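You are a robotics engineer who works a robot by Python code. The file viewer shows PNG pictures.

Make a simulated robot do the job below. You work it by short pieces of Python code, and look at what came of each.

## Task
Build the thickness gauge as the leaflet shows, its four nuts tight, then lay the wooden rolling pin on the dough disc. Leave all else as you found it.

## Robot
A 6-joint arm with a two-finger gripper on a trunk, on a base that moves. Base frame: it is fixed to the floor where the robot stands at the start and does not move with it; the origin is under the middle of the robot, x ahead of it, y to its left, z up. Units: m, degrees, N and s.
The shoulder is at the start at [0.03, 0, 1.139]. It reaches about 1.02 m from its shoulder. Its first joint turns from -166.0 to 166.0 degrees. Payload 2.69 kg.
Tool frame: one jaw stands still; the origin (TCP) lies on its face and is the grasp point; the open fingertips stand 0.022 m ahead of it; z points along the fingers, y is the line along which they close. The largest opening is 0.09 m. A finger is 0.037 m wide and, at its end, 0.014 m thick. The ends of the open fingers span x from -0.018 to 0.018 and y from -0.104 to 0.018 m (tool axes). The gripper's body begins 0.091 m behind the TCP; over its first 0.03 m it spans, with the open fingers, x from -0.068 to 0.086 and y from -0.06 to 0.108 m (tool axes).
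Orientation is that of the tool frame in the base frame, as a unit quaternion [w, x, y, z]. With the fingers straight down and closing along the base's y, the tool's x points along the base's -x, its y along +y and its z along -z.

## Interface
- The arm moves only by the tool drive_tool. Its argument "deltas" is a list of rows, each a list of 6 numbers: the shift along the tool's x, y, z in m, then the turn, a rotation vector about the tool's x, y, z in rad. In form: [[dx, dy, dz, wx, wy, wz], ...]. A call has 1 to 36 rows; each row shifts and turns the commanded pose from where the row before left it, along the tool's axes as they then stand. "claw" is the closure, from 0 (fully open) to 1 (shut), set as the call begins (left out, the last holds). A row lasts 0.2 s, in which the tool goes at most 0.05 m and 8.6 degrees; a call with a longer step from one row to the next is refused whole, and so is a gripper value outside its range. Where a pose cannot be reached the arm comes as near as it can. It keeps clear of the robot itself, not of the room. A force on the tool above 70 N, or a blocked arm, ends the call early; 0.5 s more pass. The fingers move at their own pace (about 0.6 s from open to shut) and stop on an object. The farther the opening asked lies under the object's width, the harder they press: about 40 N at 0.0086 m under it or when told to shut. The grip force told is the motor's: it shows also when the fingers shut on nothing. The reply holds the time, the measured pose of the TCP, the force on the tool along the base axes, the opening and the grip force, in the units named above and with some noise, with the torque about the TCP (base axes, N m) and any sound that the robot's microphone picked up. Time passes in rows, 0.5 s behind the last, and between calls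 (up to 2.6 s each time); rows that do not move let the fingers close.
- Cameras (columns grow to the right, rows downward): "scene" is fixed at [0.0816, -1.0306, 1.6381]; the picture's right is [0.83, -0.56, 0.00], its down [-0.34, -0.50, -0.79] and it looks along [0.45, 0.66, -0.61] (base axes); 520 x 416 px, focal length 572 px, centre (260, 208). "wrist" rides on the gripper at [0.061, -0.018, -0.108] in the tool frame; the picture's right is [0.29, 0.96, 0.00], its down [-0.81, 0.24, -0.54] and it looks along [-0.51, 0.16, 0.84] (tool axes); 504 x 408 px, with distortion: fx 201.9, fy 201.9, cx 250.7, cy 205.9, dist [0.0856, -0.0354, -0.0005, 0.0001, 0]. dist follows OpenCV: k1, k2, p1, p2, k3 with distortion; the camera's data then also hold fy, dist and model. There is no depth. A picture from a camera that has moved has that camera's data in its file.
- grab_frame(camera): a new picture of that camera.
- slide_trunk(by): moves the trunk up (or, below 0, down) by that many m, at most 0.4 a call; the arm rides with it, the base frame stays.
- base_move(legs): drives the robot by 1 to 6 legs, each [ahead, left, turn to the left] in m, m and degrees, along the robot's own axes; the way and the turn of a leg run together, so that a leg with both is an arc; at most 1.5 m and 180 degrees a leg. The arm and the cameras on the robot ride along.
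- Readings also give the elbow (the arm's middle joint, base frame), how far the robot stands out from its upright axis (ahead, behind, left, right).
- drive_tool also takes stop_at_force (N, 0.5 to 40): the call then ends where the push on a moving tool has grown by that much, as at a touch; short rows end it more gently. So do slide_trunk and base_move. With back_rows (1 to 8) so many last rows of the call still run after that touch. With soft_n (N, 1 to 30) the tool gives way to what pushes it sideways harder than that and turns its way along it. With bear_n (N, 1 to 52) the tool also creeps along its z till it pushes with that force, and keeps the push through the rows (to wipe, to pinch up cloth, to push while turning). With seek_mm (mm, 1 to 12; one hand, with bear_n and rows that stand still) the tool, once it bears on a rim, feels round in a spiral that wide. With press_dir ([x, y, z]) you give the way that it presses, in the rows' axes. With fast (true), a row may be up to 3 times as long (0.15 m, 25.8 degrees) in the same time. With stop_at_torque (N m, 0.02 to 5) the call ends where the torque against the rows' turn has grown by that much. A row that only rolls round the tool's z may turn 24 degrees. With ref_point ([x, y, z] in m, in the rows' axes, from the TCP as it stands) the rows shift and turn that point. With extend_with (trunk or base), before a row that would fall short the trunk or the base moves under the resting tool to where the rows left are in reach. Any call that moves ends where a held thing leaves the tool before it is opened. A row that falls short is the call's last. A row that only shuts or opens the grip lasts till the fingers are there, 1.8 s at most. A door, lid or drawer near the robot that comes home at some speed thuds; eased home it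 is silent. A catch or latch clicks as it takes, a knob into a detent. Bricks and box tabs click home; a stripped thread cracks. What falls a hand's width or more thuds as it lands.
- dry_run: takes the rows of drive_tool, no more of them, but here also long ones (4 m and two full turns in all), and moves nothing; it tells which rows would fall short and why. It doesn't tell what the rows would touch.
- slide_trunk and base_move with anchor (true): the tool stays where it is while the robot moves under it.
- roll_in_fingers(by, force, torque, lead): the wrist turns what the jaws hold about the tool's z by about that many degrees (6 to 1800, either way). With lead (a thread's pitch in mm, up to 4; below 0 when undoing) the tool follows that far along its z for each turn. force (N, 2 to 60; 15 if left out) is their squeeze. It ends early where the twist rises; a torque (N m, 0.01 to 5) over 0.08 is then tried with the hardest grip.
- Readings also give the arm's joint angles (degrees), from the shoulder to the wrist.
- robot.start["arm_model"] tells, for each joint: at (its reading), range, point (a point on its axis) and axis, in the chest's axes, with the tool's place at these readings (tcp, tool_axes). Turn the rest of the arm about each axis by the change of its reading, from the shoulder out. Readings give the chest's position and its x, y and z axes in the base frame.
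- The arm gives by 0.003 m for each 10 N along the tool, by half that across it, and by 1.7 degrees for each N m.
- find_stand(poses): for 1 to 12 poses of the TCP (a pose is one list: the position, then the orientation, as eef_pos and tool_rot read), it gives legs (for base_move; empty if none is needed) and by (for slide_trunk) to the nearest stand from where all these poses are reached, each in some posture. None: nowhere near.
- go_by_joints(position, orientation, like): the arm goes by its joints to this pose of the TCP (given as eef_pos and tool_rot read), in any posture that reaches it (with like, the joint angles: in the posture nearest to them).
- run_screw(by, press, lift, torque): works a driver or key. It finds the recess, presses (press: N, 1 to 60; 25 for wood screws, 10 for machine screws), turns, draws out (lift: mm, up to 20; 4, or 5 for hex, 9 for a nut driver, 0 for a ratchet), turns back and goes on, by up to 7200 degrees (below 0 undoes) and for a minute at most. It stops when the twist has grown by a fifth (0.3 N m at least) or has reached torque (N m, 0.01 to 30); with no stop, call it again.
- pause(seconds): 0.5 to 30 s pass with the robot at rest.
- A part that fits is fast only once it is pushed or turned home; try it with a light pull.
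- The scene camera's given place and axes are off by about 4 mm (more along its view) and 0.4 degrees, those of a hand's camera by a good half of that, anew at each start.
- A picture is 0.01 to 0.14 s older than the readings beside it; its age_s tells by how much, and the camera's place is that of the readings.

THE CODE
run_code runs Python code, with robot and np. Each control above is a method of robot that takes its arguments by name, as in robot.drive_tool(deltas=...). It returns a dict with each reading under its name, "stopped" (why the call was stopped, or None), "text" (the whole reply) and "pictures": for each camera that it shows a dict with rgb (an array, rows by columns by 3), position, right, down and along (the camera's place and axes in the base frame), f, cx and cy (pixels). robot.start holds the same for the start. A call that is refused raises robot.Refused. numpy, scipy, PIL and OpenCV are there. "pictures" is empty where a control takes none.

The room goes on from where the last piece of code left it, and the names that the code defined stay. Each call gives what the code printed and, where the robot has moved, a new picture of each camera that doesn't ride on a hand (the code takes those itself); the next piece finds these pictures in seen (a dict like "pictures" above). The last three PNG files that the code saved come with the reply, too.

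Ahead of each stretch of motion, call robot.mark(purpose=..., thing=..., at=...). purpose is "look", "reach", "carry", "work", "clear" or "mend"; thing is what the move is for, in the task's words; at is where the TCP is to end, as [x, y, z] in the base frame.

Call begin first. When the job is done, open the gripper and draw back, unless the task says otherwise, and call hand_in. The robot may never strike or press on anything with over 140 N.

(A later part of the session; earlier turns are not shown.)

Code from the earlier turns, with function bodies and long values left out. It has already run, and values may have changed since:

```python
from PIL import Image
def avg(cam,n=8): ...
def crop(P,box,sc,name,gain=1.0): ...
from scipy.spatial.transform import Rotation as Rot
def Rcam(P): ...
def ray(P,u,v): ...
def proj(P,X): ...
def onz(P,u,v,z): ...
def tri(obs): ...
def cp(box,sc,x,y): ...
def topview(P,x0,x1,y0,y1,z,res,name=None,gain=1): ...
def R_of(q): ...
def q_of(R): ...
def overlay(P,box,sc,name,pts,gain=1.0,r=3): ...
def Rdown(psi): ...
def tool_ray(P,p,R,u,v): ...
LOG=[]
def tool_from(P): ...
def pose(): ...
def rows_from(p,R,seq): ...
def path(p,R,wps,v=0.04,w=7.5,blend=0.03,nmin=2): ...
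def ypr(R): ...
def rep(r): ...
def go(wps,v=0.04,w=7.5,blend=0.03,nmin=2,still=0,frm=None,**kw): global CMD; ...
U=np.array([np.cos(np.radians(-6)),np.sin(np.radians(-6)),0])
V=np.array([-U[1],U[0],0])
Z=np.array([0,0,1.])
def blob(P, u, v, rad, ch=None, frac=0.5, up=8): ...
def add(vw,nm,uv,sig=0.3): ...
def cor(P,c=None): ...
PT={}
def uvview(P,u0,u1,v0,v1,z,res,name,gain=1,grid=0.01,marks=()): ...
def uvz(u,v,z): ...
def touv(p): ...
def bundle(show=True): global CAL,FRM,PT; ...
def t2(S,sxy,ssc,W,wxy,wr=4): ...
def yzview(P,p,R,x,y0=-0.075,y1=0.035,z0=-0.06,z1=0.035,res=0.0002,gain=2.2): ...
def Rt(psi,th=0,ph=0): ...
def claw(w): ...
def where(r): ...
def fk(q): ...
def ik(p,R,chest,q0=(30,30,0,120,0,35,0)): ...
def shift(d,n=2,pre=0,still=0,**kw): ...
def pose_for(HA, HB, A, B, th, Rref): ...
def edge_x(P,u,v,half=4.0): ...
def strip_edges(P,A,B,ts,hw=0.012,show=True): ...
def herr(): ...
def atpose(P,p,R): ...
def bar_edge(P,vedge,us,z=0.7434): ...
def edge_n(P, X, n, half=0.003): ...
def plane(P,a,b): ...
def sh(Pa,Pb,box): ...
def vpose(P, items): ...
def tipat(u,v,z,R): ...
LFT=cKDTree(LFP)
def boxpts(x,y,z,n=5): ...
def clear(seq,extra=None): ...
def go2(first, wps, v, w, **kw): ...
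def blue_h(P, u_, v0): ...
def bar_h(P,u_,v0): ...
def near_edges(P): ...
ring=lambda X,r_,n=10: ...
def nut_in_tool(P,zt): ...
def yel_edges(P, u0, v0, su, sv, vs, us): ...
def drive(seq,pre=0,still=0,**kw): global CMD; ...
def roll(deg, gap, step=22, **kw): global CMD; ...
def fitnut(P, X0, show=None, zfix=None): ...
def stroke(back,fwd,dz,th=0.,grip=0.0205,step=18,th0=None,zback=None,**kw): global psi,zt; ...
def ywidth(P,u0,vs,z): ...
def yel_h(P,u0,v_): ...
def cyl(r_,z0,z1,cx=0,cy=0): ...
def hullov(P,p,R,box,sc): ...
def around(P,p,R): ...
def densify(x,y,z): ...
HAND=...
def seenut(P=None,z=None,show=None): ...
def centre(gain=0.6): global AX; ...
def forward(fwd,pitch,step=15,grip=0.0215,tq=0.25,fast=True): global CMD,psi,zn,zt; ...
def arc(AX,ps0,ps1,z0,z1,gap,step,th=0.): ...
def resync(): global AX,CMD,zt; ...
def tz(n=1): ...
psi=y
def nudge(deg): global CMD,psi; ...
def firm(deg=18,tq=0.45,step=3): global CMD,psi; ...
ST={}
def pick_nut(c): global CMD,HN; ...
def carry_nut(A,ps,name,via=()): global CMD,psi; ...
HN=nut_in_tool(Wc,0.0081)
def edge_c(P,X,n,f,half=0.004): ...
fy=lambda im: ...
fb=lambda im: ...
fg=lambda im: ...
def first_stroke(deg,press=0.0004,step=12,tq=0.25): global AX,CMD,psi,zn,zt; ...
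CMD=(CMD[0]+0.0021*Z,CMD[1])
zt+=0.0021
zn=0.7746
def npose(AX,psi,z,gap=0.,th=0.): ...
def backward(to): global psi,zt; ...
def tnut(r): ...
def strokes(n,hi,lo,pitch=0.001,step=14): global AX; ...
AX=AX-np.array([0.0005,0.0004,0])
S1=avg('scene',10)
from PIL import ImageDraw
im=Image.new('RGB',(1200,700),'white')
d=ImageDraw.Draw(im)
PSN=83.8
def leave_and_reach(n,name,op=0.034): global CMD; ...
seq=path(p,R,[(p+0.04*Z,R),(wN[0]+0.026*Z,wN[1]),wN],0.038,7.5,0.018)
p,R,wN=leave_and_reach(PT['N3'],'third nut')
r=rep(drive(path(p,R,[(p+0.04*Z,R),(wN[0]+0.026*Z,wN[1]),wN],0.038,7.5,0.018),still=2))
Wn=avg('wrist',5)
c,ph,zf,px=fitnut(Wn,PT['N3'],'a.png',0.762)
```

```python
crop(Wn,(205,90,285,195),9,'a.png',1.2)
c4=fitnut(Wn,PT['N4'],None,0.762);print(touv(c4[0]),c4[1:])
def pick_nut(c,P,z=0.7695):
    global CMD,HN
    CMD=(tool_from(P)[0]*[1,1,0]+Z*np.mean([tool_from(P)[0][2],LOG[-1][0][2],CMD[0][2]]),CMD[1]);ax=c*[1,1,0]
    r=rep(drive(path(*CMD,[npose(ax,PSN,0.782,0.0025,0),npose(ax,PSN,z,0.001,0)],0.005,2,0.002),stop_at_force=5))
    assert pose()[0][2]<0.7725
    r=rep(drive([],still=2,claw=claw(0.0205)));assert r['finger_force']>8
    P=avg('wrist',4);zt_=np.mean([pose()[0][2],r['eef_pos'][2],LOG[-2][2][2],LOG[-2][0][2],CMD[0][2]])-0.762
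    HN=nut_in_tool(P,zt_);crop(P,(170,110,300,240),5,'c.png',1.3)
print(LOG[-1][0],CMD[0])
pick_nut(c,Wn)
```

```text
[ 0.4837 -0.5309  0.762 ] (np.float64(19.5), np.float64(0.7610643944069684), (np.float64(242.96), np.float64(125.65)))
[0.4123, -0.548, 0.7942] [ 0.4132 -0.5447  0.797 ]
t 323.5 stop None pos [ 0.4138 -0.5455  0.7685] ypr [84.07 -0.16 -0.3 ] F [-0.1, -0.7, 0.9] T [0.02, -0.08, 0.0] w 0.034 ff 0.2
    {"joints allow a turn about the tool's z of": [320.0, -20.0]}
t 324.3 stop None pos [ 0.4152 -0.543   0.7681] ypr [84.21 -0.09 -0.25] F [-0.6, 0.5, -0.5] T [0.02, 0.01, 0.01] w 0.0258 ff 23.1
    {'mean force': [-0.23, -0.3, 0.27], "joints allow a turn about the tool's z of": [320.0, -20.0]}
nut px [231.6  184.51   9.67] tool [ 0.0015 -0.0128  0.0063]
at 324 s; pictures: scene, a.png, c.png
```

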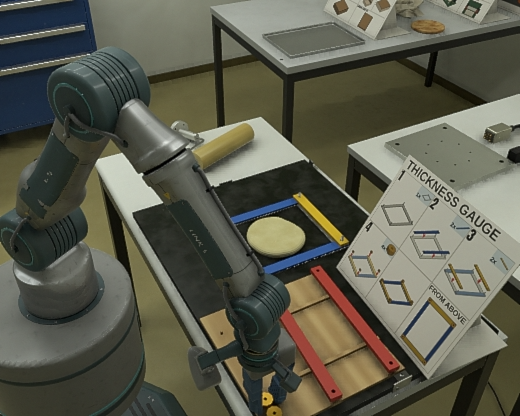

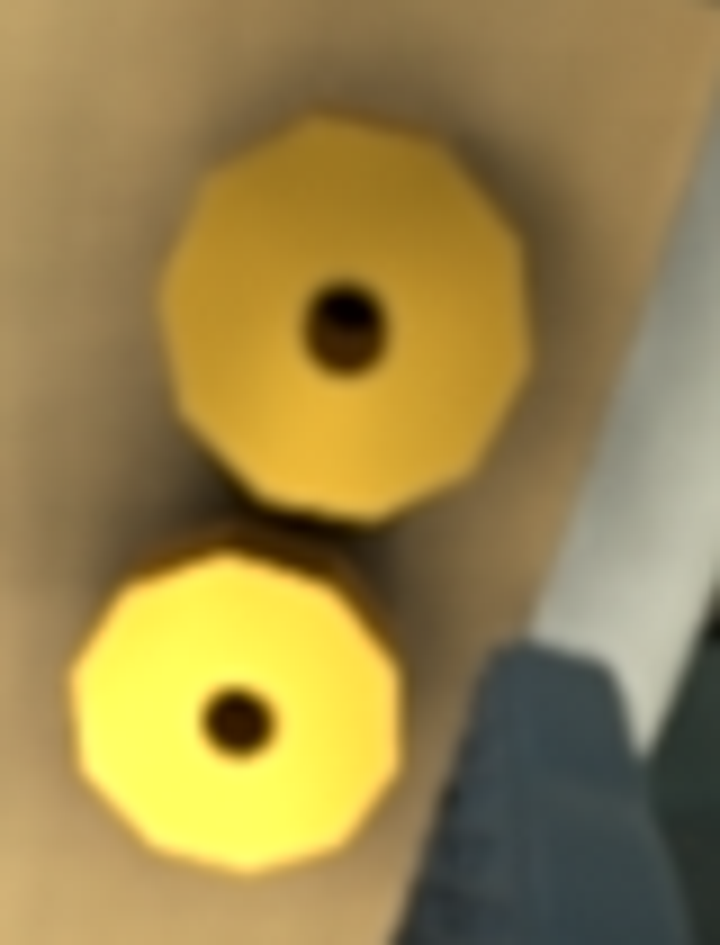

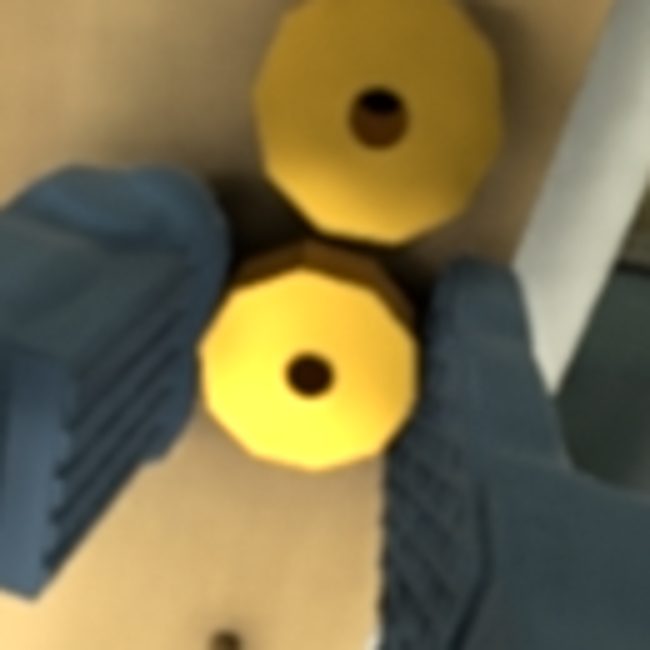

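```python
def carry_nut(A,ps,name,via=(),h=0.062):
    global CMD,psi
    p,R=CMD;RN=Rt(ps);q=A+h*Z-RN@HN
    p1=p+0.055*Z;wps=[(p1,R)]+list(via)+[(q,RN)]
    seq=path(p,R,wps,0.04,8.3,0.02);cl=clear(seq).min();print('leaflet clearance',cl,len(seq));assert cl>0.008
    t=robot.dry_run(deltas=rows_from(p,R,seq))['text'];assert 'every row' in t,t
    robot.mark(purpose='carry',thing=name,at=[float(x) for x in q-(h-0.006)*Z])
    r=drive(seq,still=3)
    rep(r);psi=ps;print(r['joint angles']);return r
r=carry_nut(ST['FL'],160,'third nut')
Wc=avg('wrist',6);HN=nut_in_tool(Wc,0.0066)
overlay(cor(Wc),(170,100,300,240),7,'a.png',[ST['FL']],1.2,r=2)
overlay(cor(Wc),(0,0,504,408),2,'b.png',[ST['FR']]+[uvz(0.795,-0.265,0.744)*(1-t)+t*uvz(0.946,-0.276,1.005) for t in np.linspace(0,0.5,12)],1.2,r=2)
```

```text
leaflet clearance 0.10092369580007103 19
t 328.8 stop None pos [ 0.8384 -0.1136  0.8408] ypr [160.3   0.3  -0.3] F [0.2, 0.4, -1.2] T [-0.02, -0.01, 0.0] w 0.0258 ff 22.4
    {'mean force': [0.09, 0.06, -0.14], "joints allow a turn about the tool's z of": [330.0, -10.0]}
[1.3, 36.9, 0.0, 84.9, 0.3, 57.7, -161.6]
nut px [231.6  184.63   9.74] tool [ 0.0012 -0.0128  0.0066]
at 329 s; pictures: scene, a.png, b.png
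```

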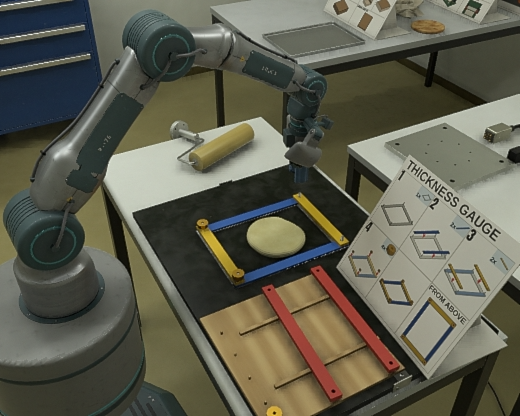

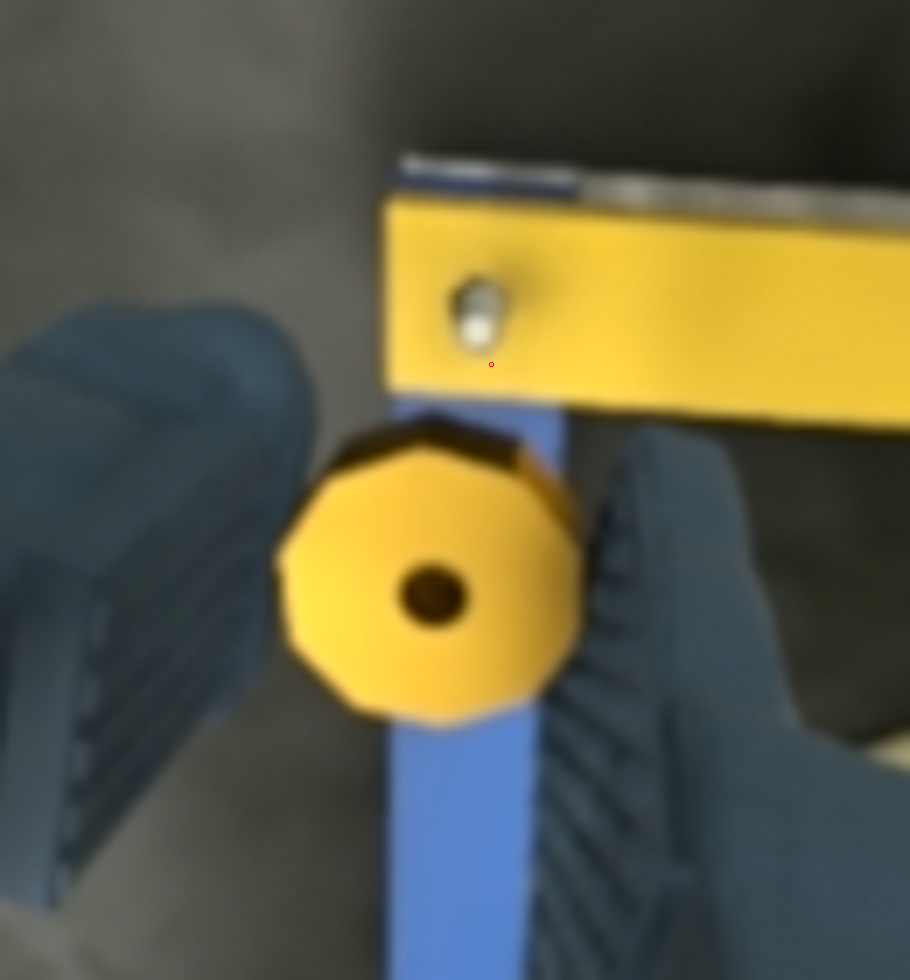

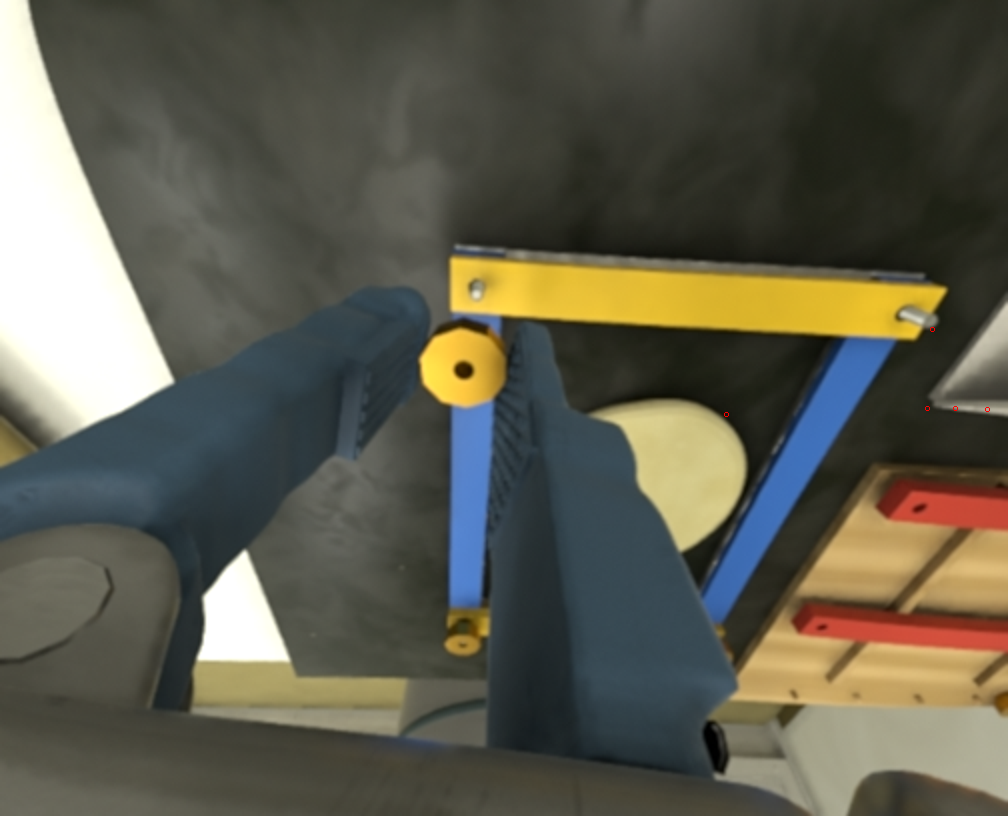

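```python
Wfl=Wc;Spin=avg('scene',16);TH=0
A=onz(cor(Wc),*cp((170,100),7,478,334),0.7706);print(touv(A),'FR',touv(onz(cor(Wc),*cp((0,0),2,930,321),0.7706)), 'z',tool_from(Wc)[0][2],r['eef_pos'][2],CMD[0][2])
p,R=tool_from(Wc)
RN=Rt(160);q=A*[1,1,0]+0.790*Z-RN@HN
r=go([(q,RN)],v=0.02,w=3,still=2,frm=(p,R))
Wd=avg('wrist',5);p2,R2=tool_from(Wd)
print('nut top',touv(p2+R2@HN-A)*1e3,r['eef_pos'])
Y=A*[1,1,0]+0.7576*Z
overlay(cor(Wd),(150,90,350,270),5,'a.png',[A,Y,Y+0.0125*U-0.04*V,Y-0.0125*U-0.04*V,Y+0.0125*V-0.07*U-0.007*Z,Y-0.0125*V-0.07*U-0.007*Z,Y+0.0125*(U+V)],1.2,r=2)
for nm,P in(('c',Wc),('d',Wd)):
    print(nm)
    for d in(0.05,0.06,0.07):
        a=edge_c(P,Y+0.012*U-d*V,U,fy)-A@U;b=edge_c(P,Y-0.013*U-d*V,U,fy)-A@U
        print(' yellow',d,(np.array([a,b,(a+b)/2,a-b])*1e3).round(2))
    for d in(0.06,0.075,0.09):
        a=edge_c(P,Y+0.0135*V-d*U-0.007*Z,V,fb)-A@V
        print(' blue',d,(np.array([a])*1e3).round(2))
```

```text
[ 0.8545 -0.0132  0.7706] FR [ 0.8521 -0.2084  0.7706] z 0.8407891311775026 0.8398 0.8388792229394184
t 330.3 stop None pos [ 0.8411 -0.1141  0.797 ] ypr [159.75  -0.09   0.23] F [-0.5, -0.3, -0.8] T [-0.02, -0.04, 0.02] w 0.0258 ff 23.5
    {'mean force': [-0.01, 0.31, -0.31], "joints allow a turn about the tool's z of": [330.0, -10.0]}
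nut top [-1.6924 -0.2704 19.7134] [0.8428, -0.1131, 0.7955]
c
 yellow 0.05 [ 11.7  -13.39  -0.84  25.1 ]
 yellow 0.06 [ 11.55 -13.47  -0.96  25.03]
 yellow 0.07 [ 11.54 -13.59  -1.02  25.12]
 blue 0.06 [12.85]
 blue 0.075 [14.13]
 blue 0.09 [14.37]
d
 yellow 0.05 [ 11.24 -14.65  -1.71  25.89]
 yellow 0.06 [ 10.97 -14.73  -1.88  25.7 ]
 yellow 0.07 [ 10.93 -14.73  -1.9   25.66]
 blue 0.06 [13.99]
 blue 0.075 [14.28]
 blue 0.09 [14.35]
at 330 s; pictures: scene, a.png
```

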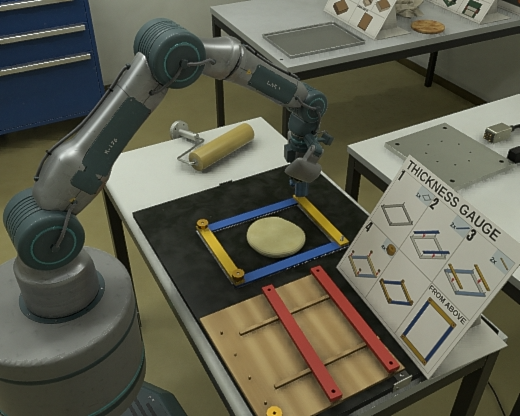

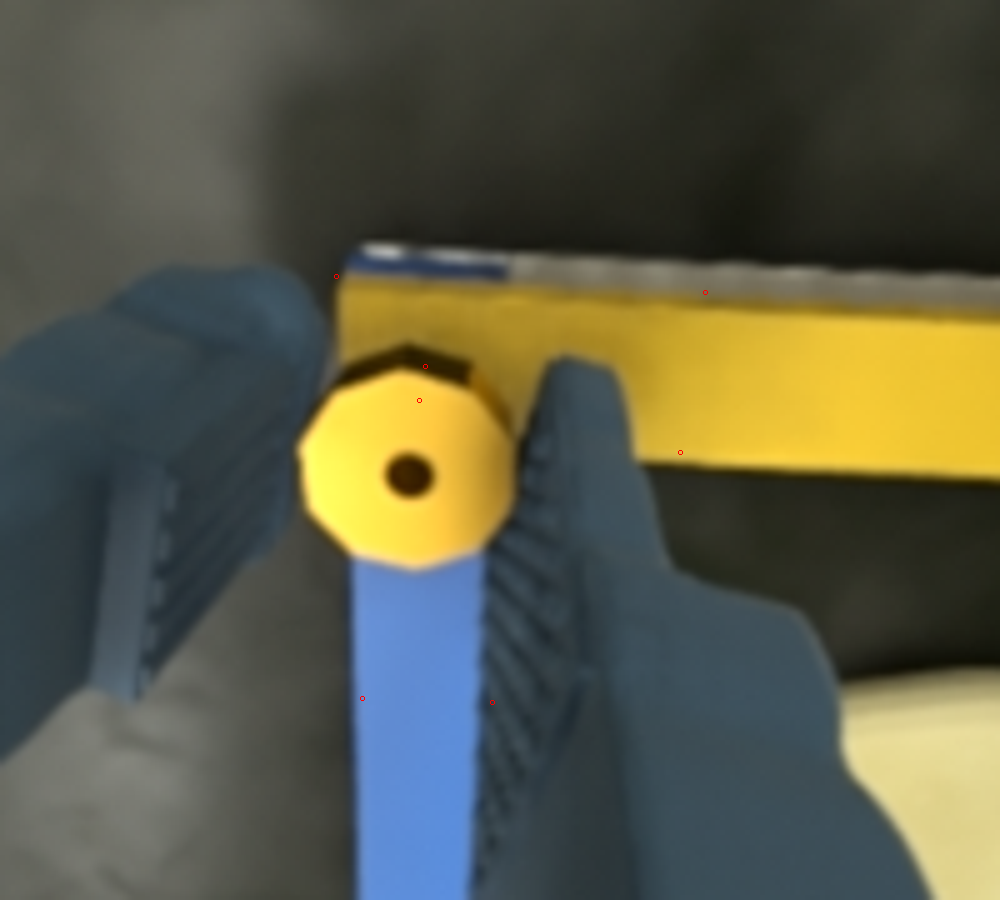

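```python
p,R=CMD
d=0.0005*U+0.0003*V
seq=[(p+d,R)]+path(p+d,R,[(p+d-0.016*Z,R)],0.0015,2,0.0005)
r=rep(drive(seq,still=2,stop_at_force=5))
We=avg('wrist',5);crop(We,(170,130,300,240),7,'a.png',1.3);print(tool_from(We)[0],r['eef_pos'],CMD[0],p+d);nut_in_tool(We,HN[2])
```

```text
t 332.4 stop stopped in row 8: the force on the tool changed by as much as was asked; the commanded pose now lies on the row's line, as far along as the tool got pos [ 0.8425 -0.1115  0.7909] ypr [159.71  -0.01   0.29] F [2.0, -0.8, -1.8] T [-0.06, -0.03, -0.07] w 0.0258 ff 23.2
    {"joints allow a turn about the tool's z of": [330.0, -10.0], 'stopped in row 8': "the force on the tool changed by as much as was asked; the commanded pose now lies on the row's line, as far along as the tool got"}
[ 0.8425 -0.1115  0.7909] [0.8423, -0.113, 0.7903] [ 0.8425 -0.1115  0.7909] [ 0.8434 -0.1138  0.7966]
nut px [231.59 184.64   9.51] tool [ 0.0012 -0.0128  0.0066]
at 332 s; pictures: scene, a.png
```

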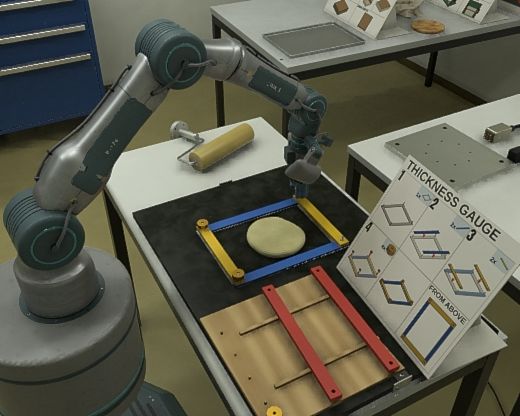

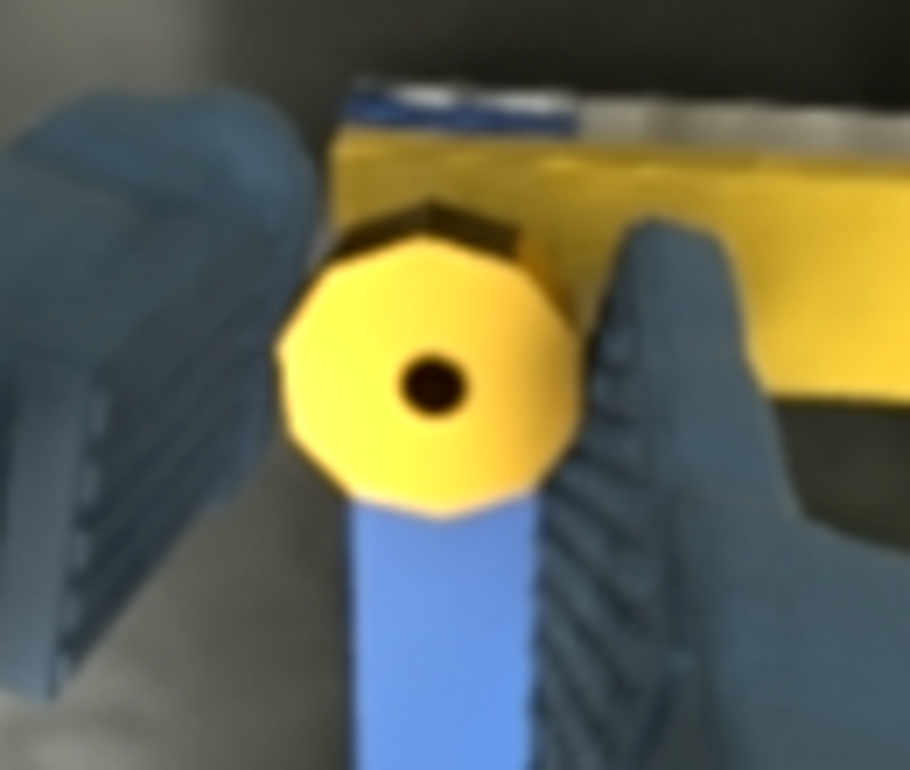

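```python
CMD=(np.array([0.8428,-0.1128,0.7906]),Rt(160))
p,R=CMD
d=np.array([0.0004,-0.00015,0])
seq=[(p+d,R)]+path(p+d,R,[(p+d-0.0095*Z,R)],0.0015,2,0.0005)
r=rep(drive(seq,still=2,stop_at_force=7))
We=avg('wrist',5);crop(We,(170,130,300,240),7,'a.png',1.3);print(tool_from(We)[0],r['eef_pos'],CMD[0],p+d);nut_in_tool(We,HN[2])
```

```text
t 334.9 stop None pos [ 0.8419 -0.114   0.7824] ypr [159.71  -0.04   0.25] F [2.2, 1.2, 1.8] T [-0.03, 0.02, -0.04] w 0.0258 ff 22.7
    {'mean force': [2.44, 0.44, 2.17], "joints allow a turn about the tool's z of": [330.0, -10.0]}
[ 0.8419 -0.114   0.7824] [0.8417, -0.1143, 0.7814] [ 0.8432 -0.1129  0.7811] [ 0.8432 -0.1129  0.7906]
nut px [231.51 185.13   8.67] tool [ 0.0009 -0.0128  0.0066]
at 335 s; pictures: scene, a.png
```

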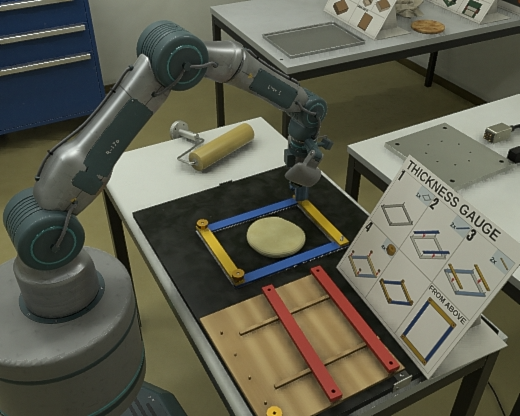

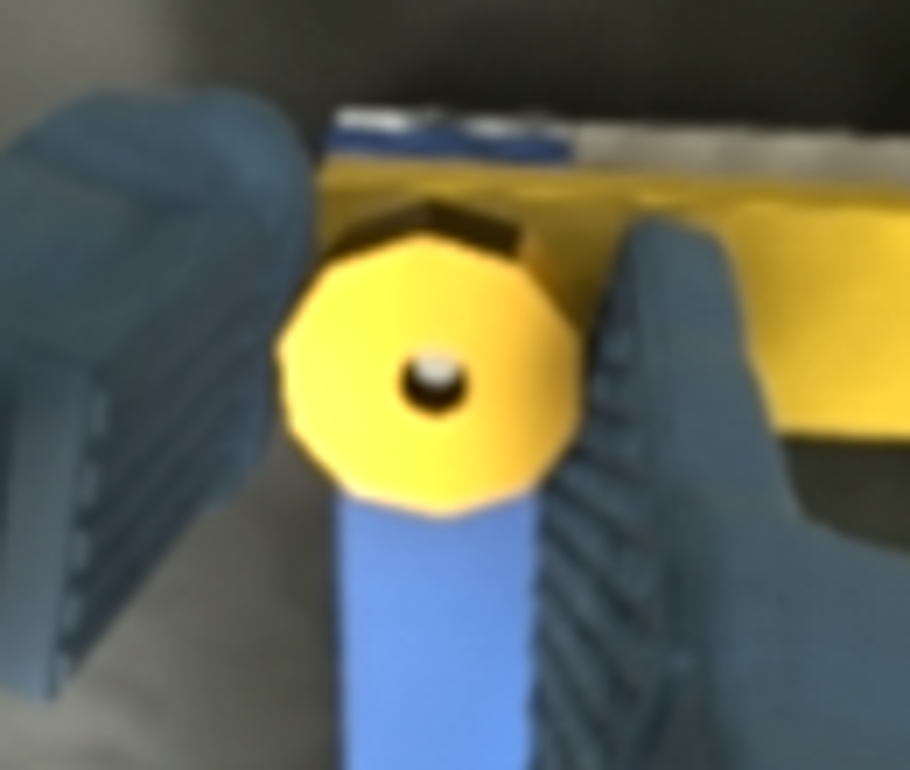

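```python
def first_stroke(deg,press=0.0004,step=12,tq=0.25,d=np.zeros(3)):
    global psi,zt,zn,AX,CMD
    p,R=CMD;p=p+d;ax=p+R@HN;n=2
    while True:
        wt=np.array([min(1,(i+1)/3.5,(n-i)/2.5) for i in range(n)])
        if wt.sum()*step>=deg:break
        n+=1
    f=np.cumsum(wt)/wt.sum();seq=[]
    for t in f:
        Q=Rot.from_euler('z',-deg*t,degrees=True).as_matrix();seq.append((ax+Q@(p-ax)-Z*(0.001*deg*t/360+press*min(1,t*8)),Q@R))
    ps0=psi;print('leaflet',clear(seq).min())
    r=rep(drive(seq,still=2,fast=True,stop_at_torque=tq))
    if r['stopped']:
        y=ypr(CMD[1])[0];psi=y+360*np.round((ps0-deg/2-y)/360)
    else:psi-=deg
    zt=CMD[0][2];zn=zt-HN[2];AX=ax*[1,1,0]
    return r
HN=np.array([0.0012,-0.0128,0.0066])
robot.mark(purpose='work',thing='third nut',at=[float(x) for x in CMD[0]])
r=first_stroke(310,0.0,13,d=np.array([0.0003,0.0,0]))
We=avg('wrist',5);crop(We,(170,130,300,240),7,'a.png',1.3);print(psi,zt,zn,AX,tool_from(We)[0],r['eef_pos'],CMD[0]);nut_in_tool(We,0.0066);crop(We,(0,0,504,408),2,'b.png',1.2);Wfl2=We
```

```text
leaflet 0.12008584426587933
t 340.6 stop None pos [ 0.8539 -0.1138  0.7811] ypr [-150.27    0.22    0.17] F [4.9, -0.1, 0.8] T [-0.04, 0.02, -0.04] w 0.0258 ff 22.6
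    {'mean force': [3.93, 0.01, 0.53], "joints allow a turn about the tool's z of": [20.0, -320.0]}
-150 0.7802388888888889 0.7736388888888889 [ 0.849  -0.1013  0.    ] [ 0.8539 -0.1138  0.7811] [0.8531, -0.1144, 0.781] [ 0.8544 -0.113   0.7802]
nut px [231.51 184.12   9.93] tool [ 0.0016 -0.0129  0.0066]
at 341 s; pictures: scene, a.png, b.png
```

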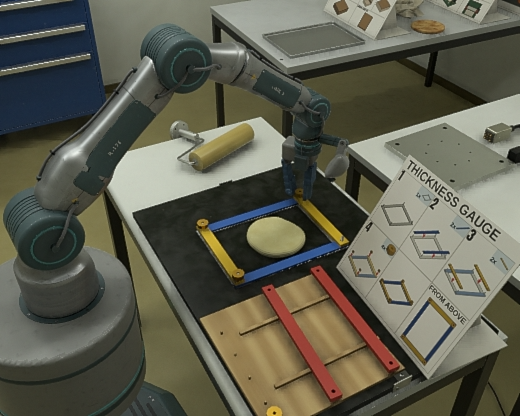

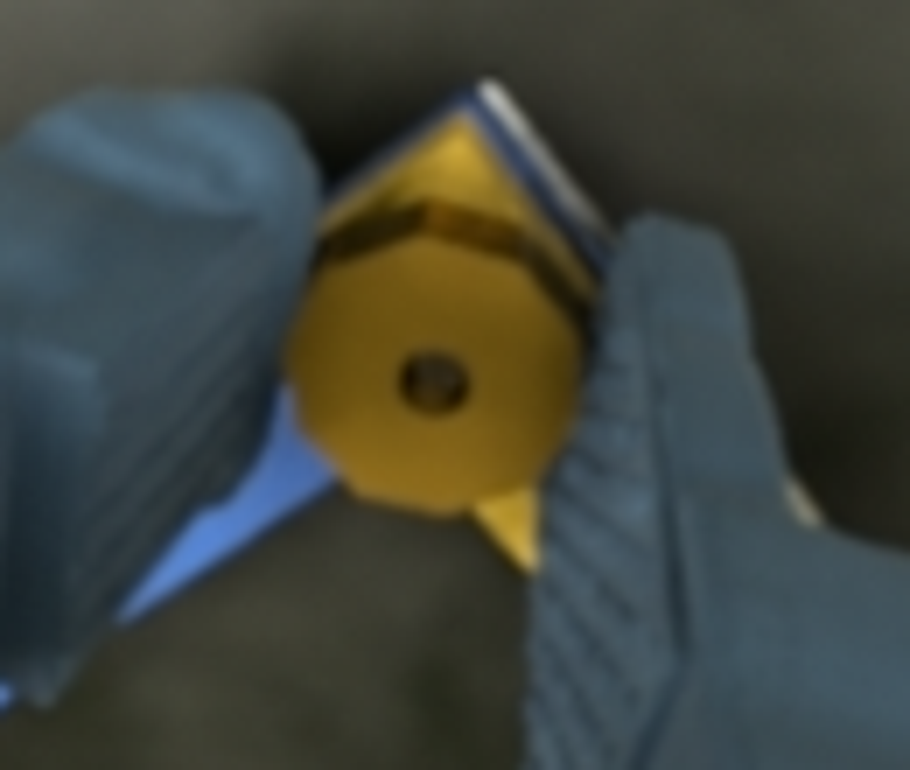

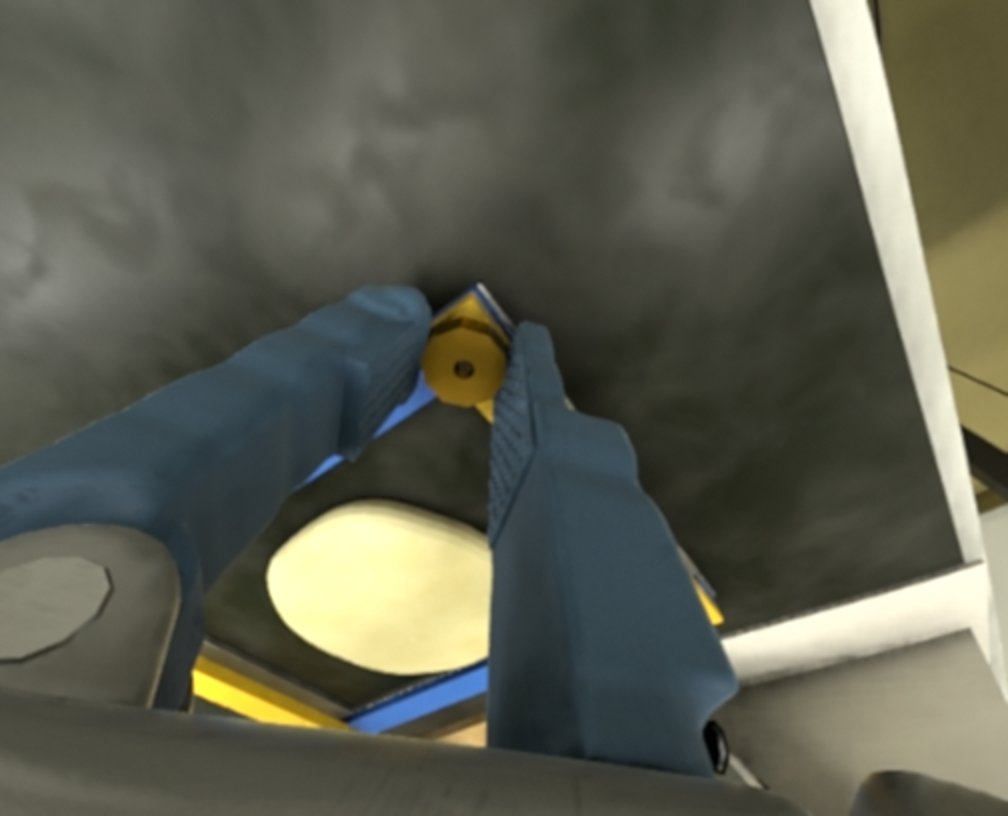

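```python
TH=3;ZMIN=0.7812;DEP=0.008;AX=AX+np.array([0.0006,0,0])
r=strokes(2,160,-150)
```

```text
eef z 0.7838 [0.6, 1.2, -0.3]
   centre err [2.  0.3] px (np.float64(229.48), np.float64(182.48)) size z 0.7764 read z 0.7854 cmd z 0.7816
t 352.6 stop None pos [ 0.8548 -0.1113  0.7821] ypr [-150.05   -0.18    2.96] F [0.7, -2.9, 0.4] T [0.04, 0.02, 0.04] w 0.0257 ff 19.4
    {'mean force': [0.91, -2.97, 1.13], "joints allow a turn about the tool's z of": [20.0, -320.0]}
   twist about nut 0.032
   eef z 0.7837 [-0.2, -0.3, 0.0]
   centre err [ 2.1 -0.3] px (np.float64(230.46), np.float64(182.2)) size z 0.7746 read z 0.7841 cmd z 0.7812
t 363.8 stop None pos [ 0.8541 -0.1132  0.7847] ypr [-150.05    0.13    3.13] F [-0.2, 1.6, 0.2] T [0.01, -0.07, -0.02] w 0.0246 ff 11.2
    {'mean force': [-0.69, 0.73, 0.89], "joints allow a turn about the tool's z of": [20.0, -320.0]}
   twist about nut -0.023
psi -150 zn 0.7719166666666667 zt 0.7812
at 364 s; pictures: scene, c.png
```

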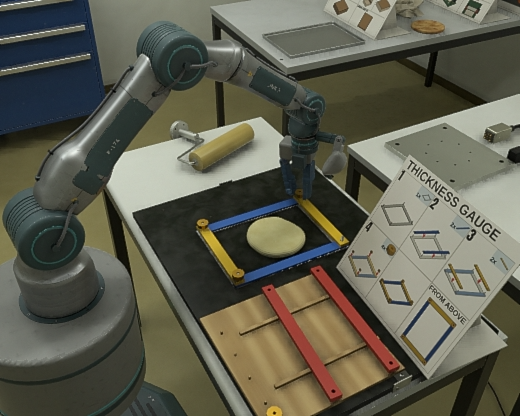

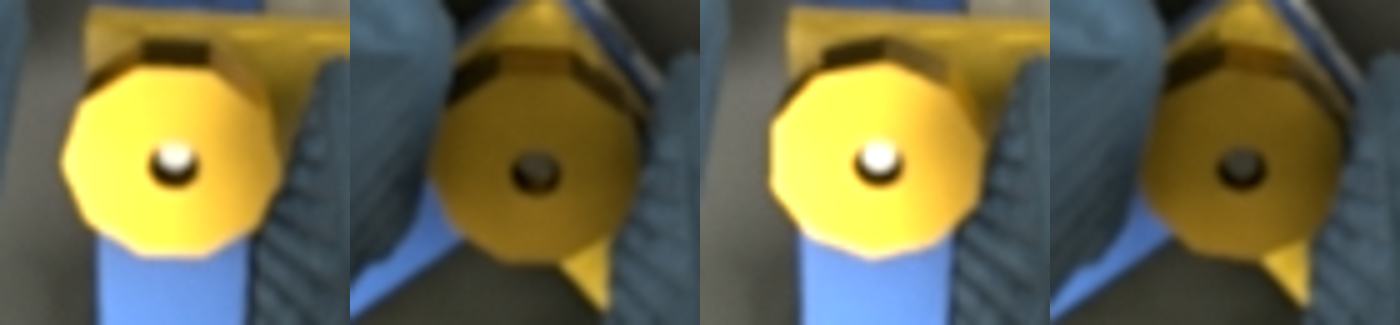

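```python
CMD=(CMD[0]+0.002*Z,CMD[1]);zt+=0.002;zn=0.7728
r=backward(160);P=centre(0.0);a=np.array(crop(P,(195,150,265,215),7,'c.png',1.2));print(seenut(P,0.7728)[1])
r=forward(300,0.001,11,grip=0.0205,tq=0.2);print(tnut(r),psi)
P2=avg('wrist',3);b=np.array(crop(P2,(195,150,265,215),7,'c.png',1.2));Image.fromarray(np.hstack([a,b])).save('c.png');print(seenut(P2,0.772)[1])
```

```text
eef z 0.7818 [-0.5, -0.6, 0.8]
   centre err [ 1.  -0.8] px (np.float64(231.2), np.float64(183.9)) size z 0.7724 read z 0.7808 cmd z 0.7812
34.5
t 373.6 stop stopped in row 22: the torque grew by the amount asked; the commanded pose is now the measured one pos [ 0.8534 -0.0904  0.7813] ypr [-19.34   0.34   2.76] F [0.6, -2.4, 0.5] T [-0.04, -0.01, 0.08] w 0.0244 ff 16.2
    {"joints allow a turn about the tool's z of": [150.0, -190.0], 'stopped in row 22': 'the torque grew by the amount asked; the commanded pose is now the measured one'}
0.06418825705779084 -19.335212204003014
34.5
at 374 s; pictures: scene, c.png
```

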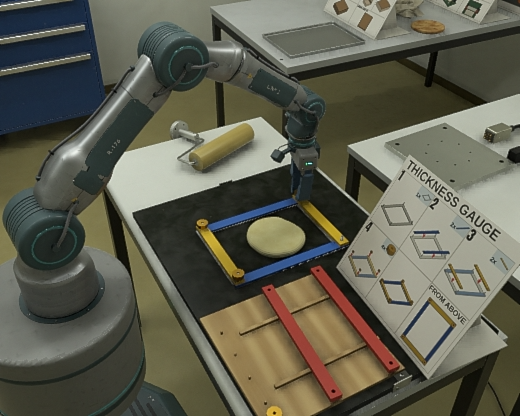

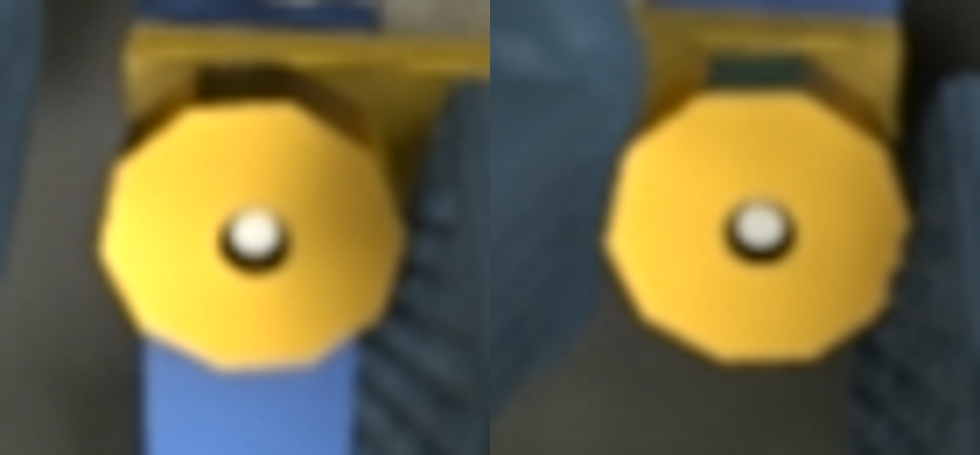

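```python
r=firm(18,0.5,3);print(tnut(r),psi)
P2=avg('wrist',5);print('now',seenut(P2,0.772,'a.png')[1:]);crop(P2,(0,0,504,408),2,'b.png',1.1);Wfl3=P2
```

```text
t 377.1 stop stopped in row 7: the torque grew by the amount asked; the commanded pose is now the measured one pos [ 0.8559 -0.0927  0.7804] ypr [-34.08   0.29   2.82] F [-0.6, -2.5, 0.5] T [0.02, -0.09, 0.1] w 0.024 ff 38.2
    {"joints allow a turn about the tool's z of": [140.0, -200.0], 'stopped in row 7': 'the torque grew by the amount asked; the commanded pose is now the measured one'}
turned 14.7
0.08958931378439282 -34.07910669718886
now (np.float64(18.0), np.float64(0.772), (np.float64(233.61), np.float64(182.79)))
at 377 s; pictures: scene, a.png, b.png
```

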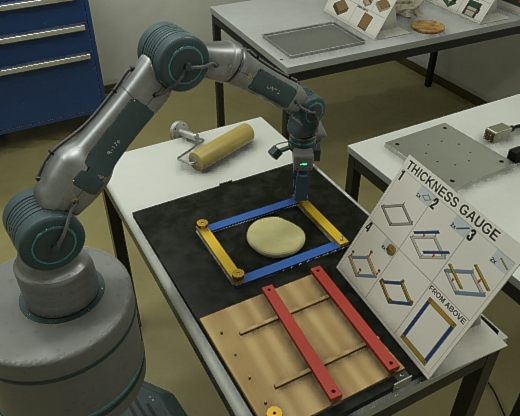

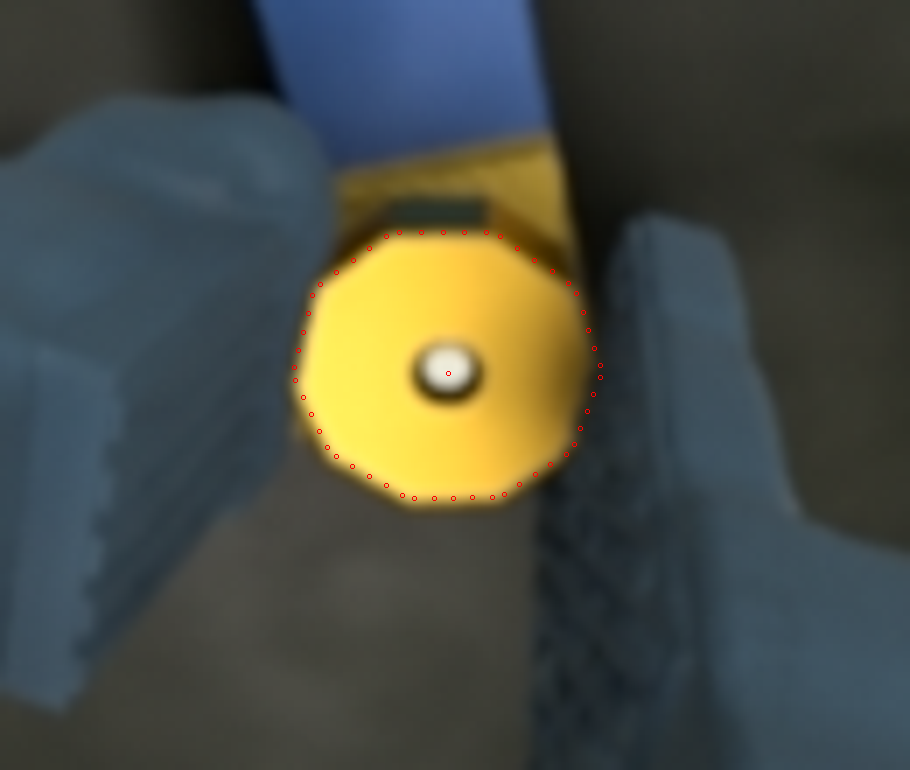

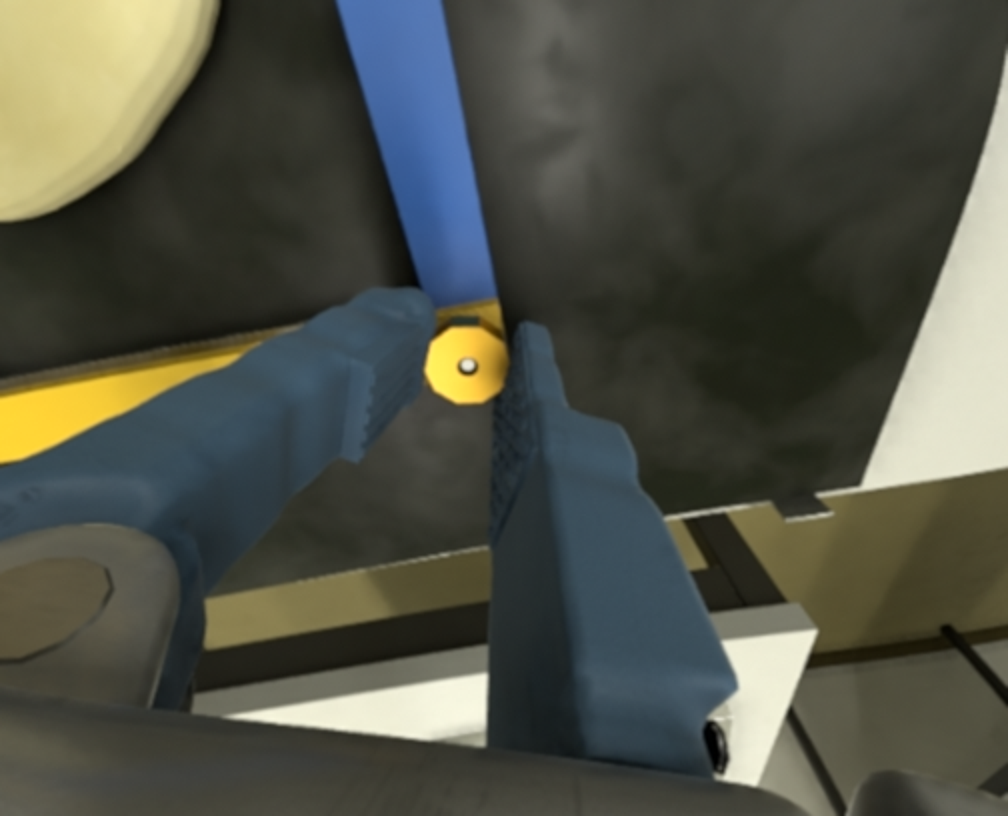

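```python
PSN=73.5
n4=(c4[0]+PT['N4'])/2
p,R,wN=leave_and_reach(n4,'fourth nut')
seq=path(p,R,[(p+0.045*Z,R),(wN[0]+0.03*Z,wN[1]),wN],0.04,7.8,0.018);print(len(seq),clear(seq).min());assert clear(seq).min()>0.03
r=rep(drive(seq,still=2))
Wn=avg('wrist',5);c,ph,zf,px=fitnut(Wn,n4,'a.png',0.762);print(touv(c),ph,zf,px,r['joint angles'],r['eef_pos'],CMD[0])
crop(Wn,(100,40,400,300),3,'b.png',1.0)
```

```text
21 0.0722420827979375
t 383.2 stop None pos [ 0.4105 -0.5742  0.7948] ypr [73.43 -0.03 -0.23] F [0.2, 0.6, -0.1] T [-0.03, -0.01, -0.02] w 0.0343 ff 0.1
    {'mean force': [-0.12, -0.29, -0.15], "joints allow a turn about the tool's z of": [310.0, -30.0]}
[ 0.4828 -0.5315  0.762 ] 19.5 0.7620321972034843 (np.float64(231.63), np.float64(168.27)) [68.3, 27.9, 0.0, 109.6, 0.4, 42.2, -141.8] [0.4101, -0.5724, 0.7946] [ 0.4108 -0.5739  0.797 ]
at 383 s; pictures: scene, a.png, b.png
```

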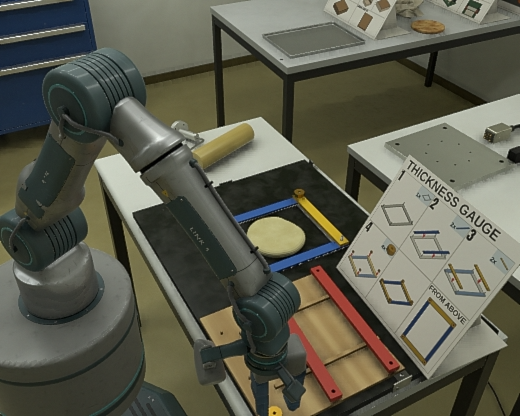

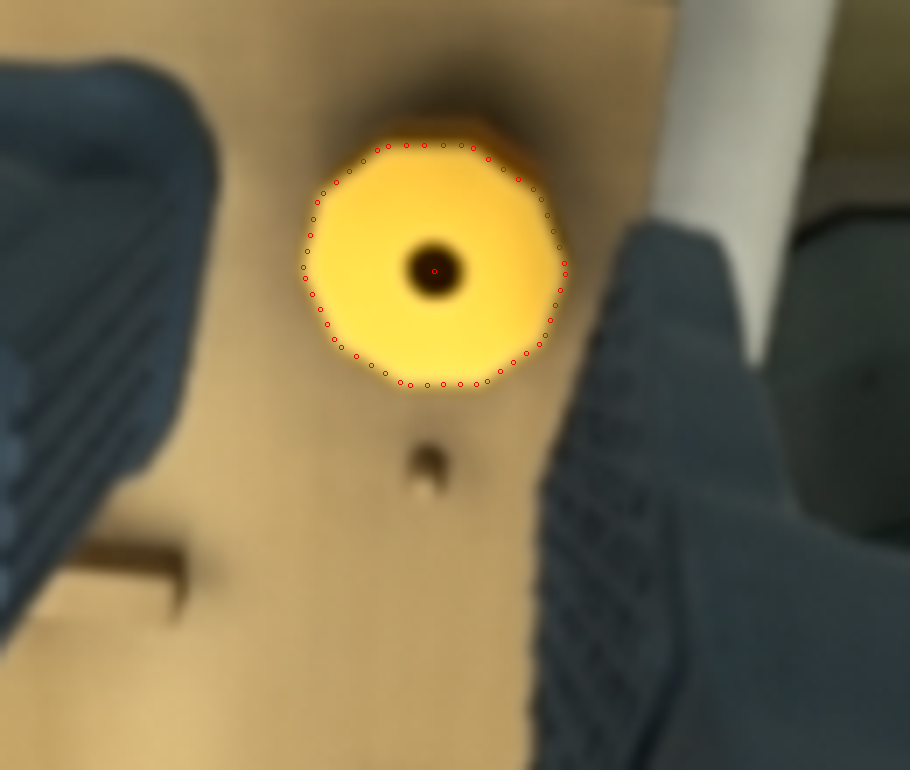

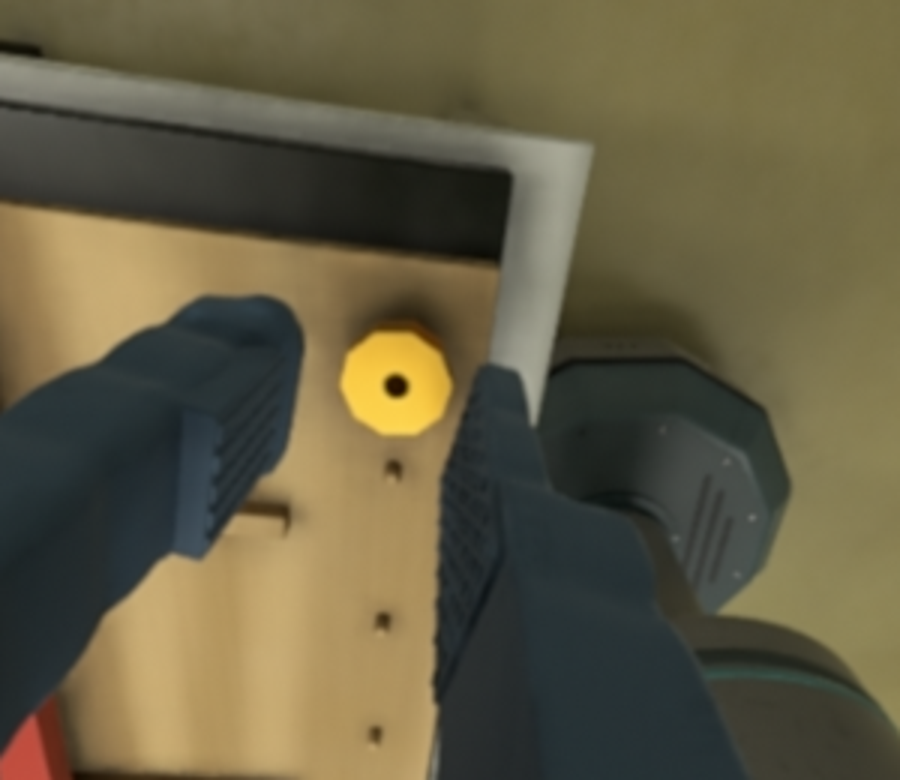

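```python
pick_nut(c,Wn,0.7705)
AFR=uvz(0.8503,-0.2101,0.7706)
for ps in(50,55,60,65):
    RN=Rt(ps);print(ps,(clear([(AFR+h*Z-RN@HN,RN) for h in(0.06,0.05,0.04,0.03,0.02,0.005)])*1e3).round(0))
p,R=CMD;RN=Rt(60);q=AFR+0.055*Z-RN@HN
seq=path(p,R,[(p+0.055*Z,R),(q-0.09*U+0.005*V,RN),(q,RN)],0.04,8.3,0.02);print((clear(seq)*1e3).round(0))
```

```text
t 385.1 stop None pos [ 0.4101 -0.5744  0.7711] ypr [73.28 -0.01 -0.22] F [-0.2, 0.4, -0.1] T [-0.01, -0.01, 0.02] w 0.0343 ff 0.0
    {"joints allow a turn about the tool's z of": [310.0, -30.0]}
t 386.0 stop None pos [ 0.4098 -0.5735  0.7706] ypr [73.43 -0.08 -0.19] F [0.4, 0.6, -0.5] T [0.01, -0.03, 0.01] w 0.024 ff 16.6
    {'mean force': [0.15, 0.05, -0.29], "joints allow a turn about the tool's z of": [310.0, -30.0]}
nut px [232.89 184.02   9.44] tool [ 0.0009 -0.012   0.0086]
50 [20. 19. 18. 15. 13. 13.]
55 [22. 21. 18. 16. 16. 16.]
60 [25. 22. 20. 19. 19. 17.]
65 [26. 24. 23. 23. 20. 13.]
[246. 250. 238. 216. 194. 172. 152. 131. 112.  92.  73.  55.  45.  31.  25.  26.  23.]
at 386 s; pictures: scene, c.png
```

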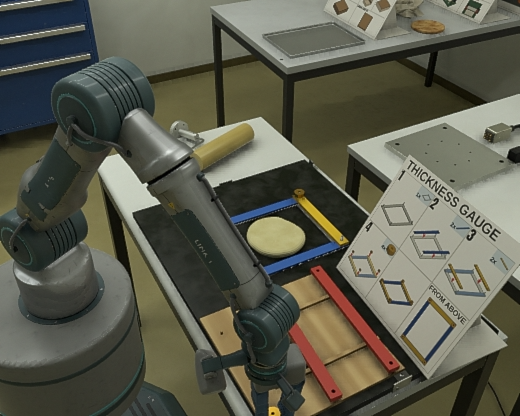

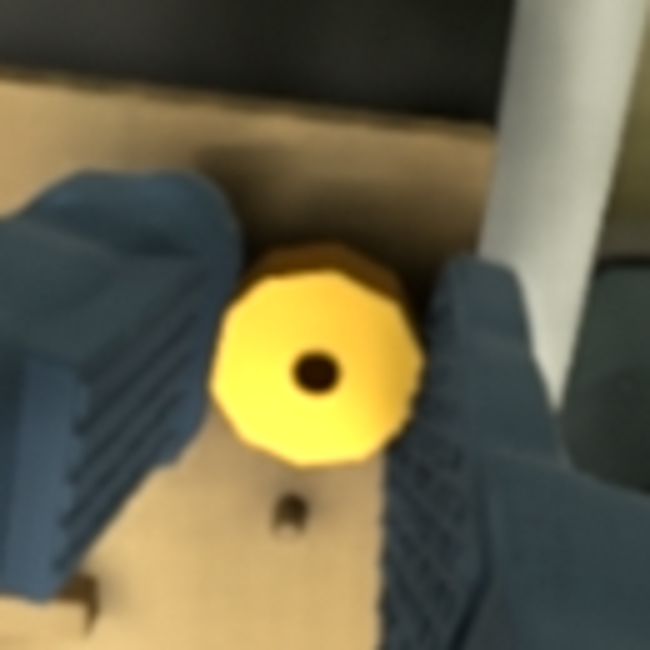

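```python
RN=Rt(62);q=AFR+0.058*Z-RN@HN
r=carry_nut(AFR,62,'fourth nut',via=[(q-0.085*U+0.012*V,RN)],h=0.058)
Wc=avg('wrist',6);HN=nut_in_tool(Wc,0.0085)
LE=[uvz(0.795,-0.265,0.744)*(1-t)+t*uvz(0.946,-0.276,1.005) for t in np.linspace(0,0.7,15)]
overlay(cor(Wc),(170,100,300,240),7,'a.png',[AFR],1.2,r=2)
overlay(cor(Wc),(0,0,504,408),2,'b.png',LE,1.2,r=2)
Sfr=avg('scene',8);p,R=tool_from(Wc);crop(Sfr,(290,90,430,290),5,'c.png',1.3);Wfr=Wc;print(p,r['eef_pos'],CMD[0])
```

```text
leaflet clearance 0.024463381092576952 17
t 390.1 stop None pos [ 0.8113 -0.2906  0.8387] ypr [61.86 -0.27 -0.06] F [-0.3, -0.4, 0.0] T [0.02, 0.04, -0.02] w 0.024 ff 16.1
    {'mean force': [0.09, 0.27, -0.43], "joints allow a turn about the tool's z of": [250.0, -90.0]}
[17.9, 37.4, 0.0, 84.2, 0.3, 58.0, -79.8]
nut px [233.02 184.    10.01] tool [ 0.001  -0.012   0.0085]
[ 0.8113 -0.2906  0.8387] [0.8116, -0.2899, 0.8388] [ 0.8135 -0.2914  0.8372]
at 390 s; pictures: scene, a.png, b.png, c.png
```

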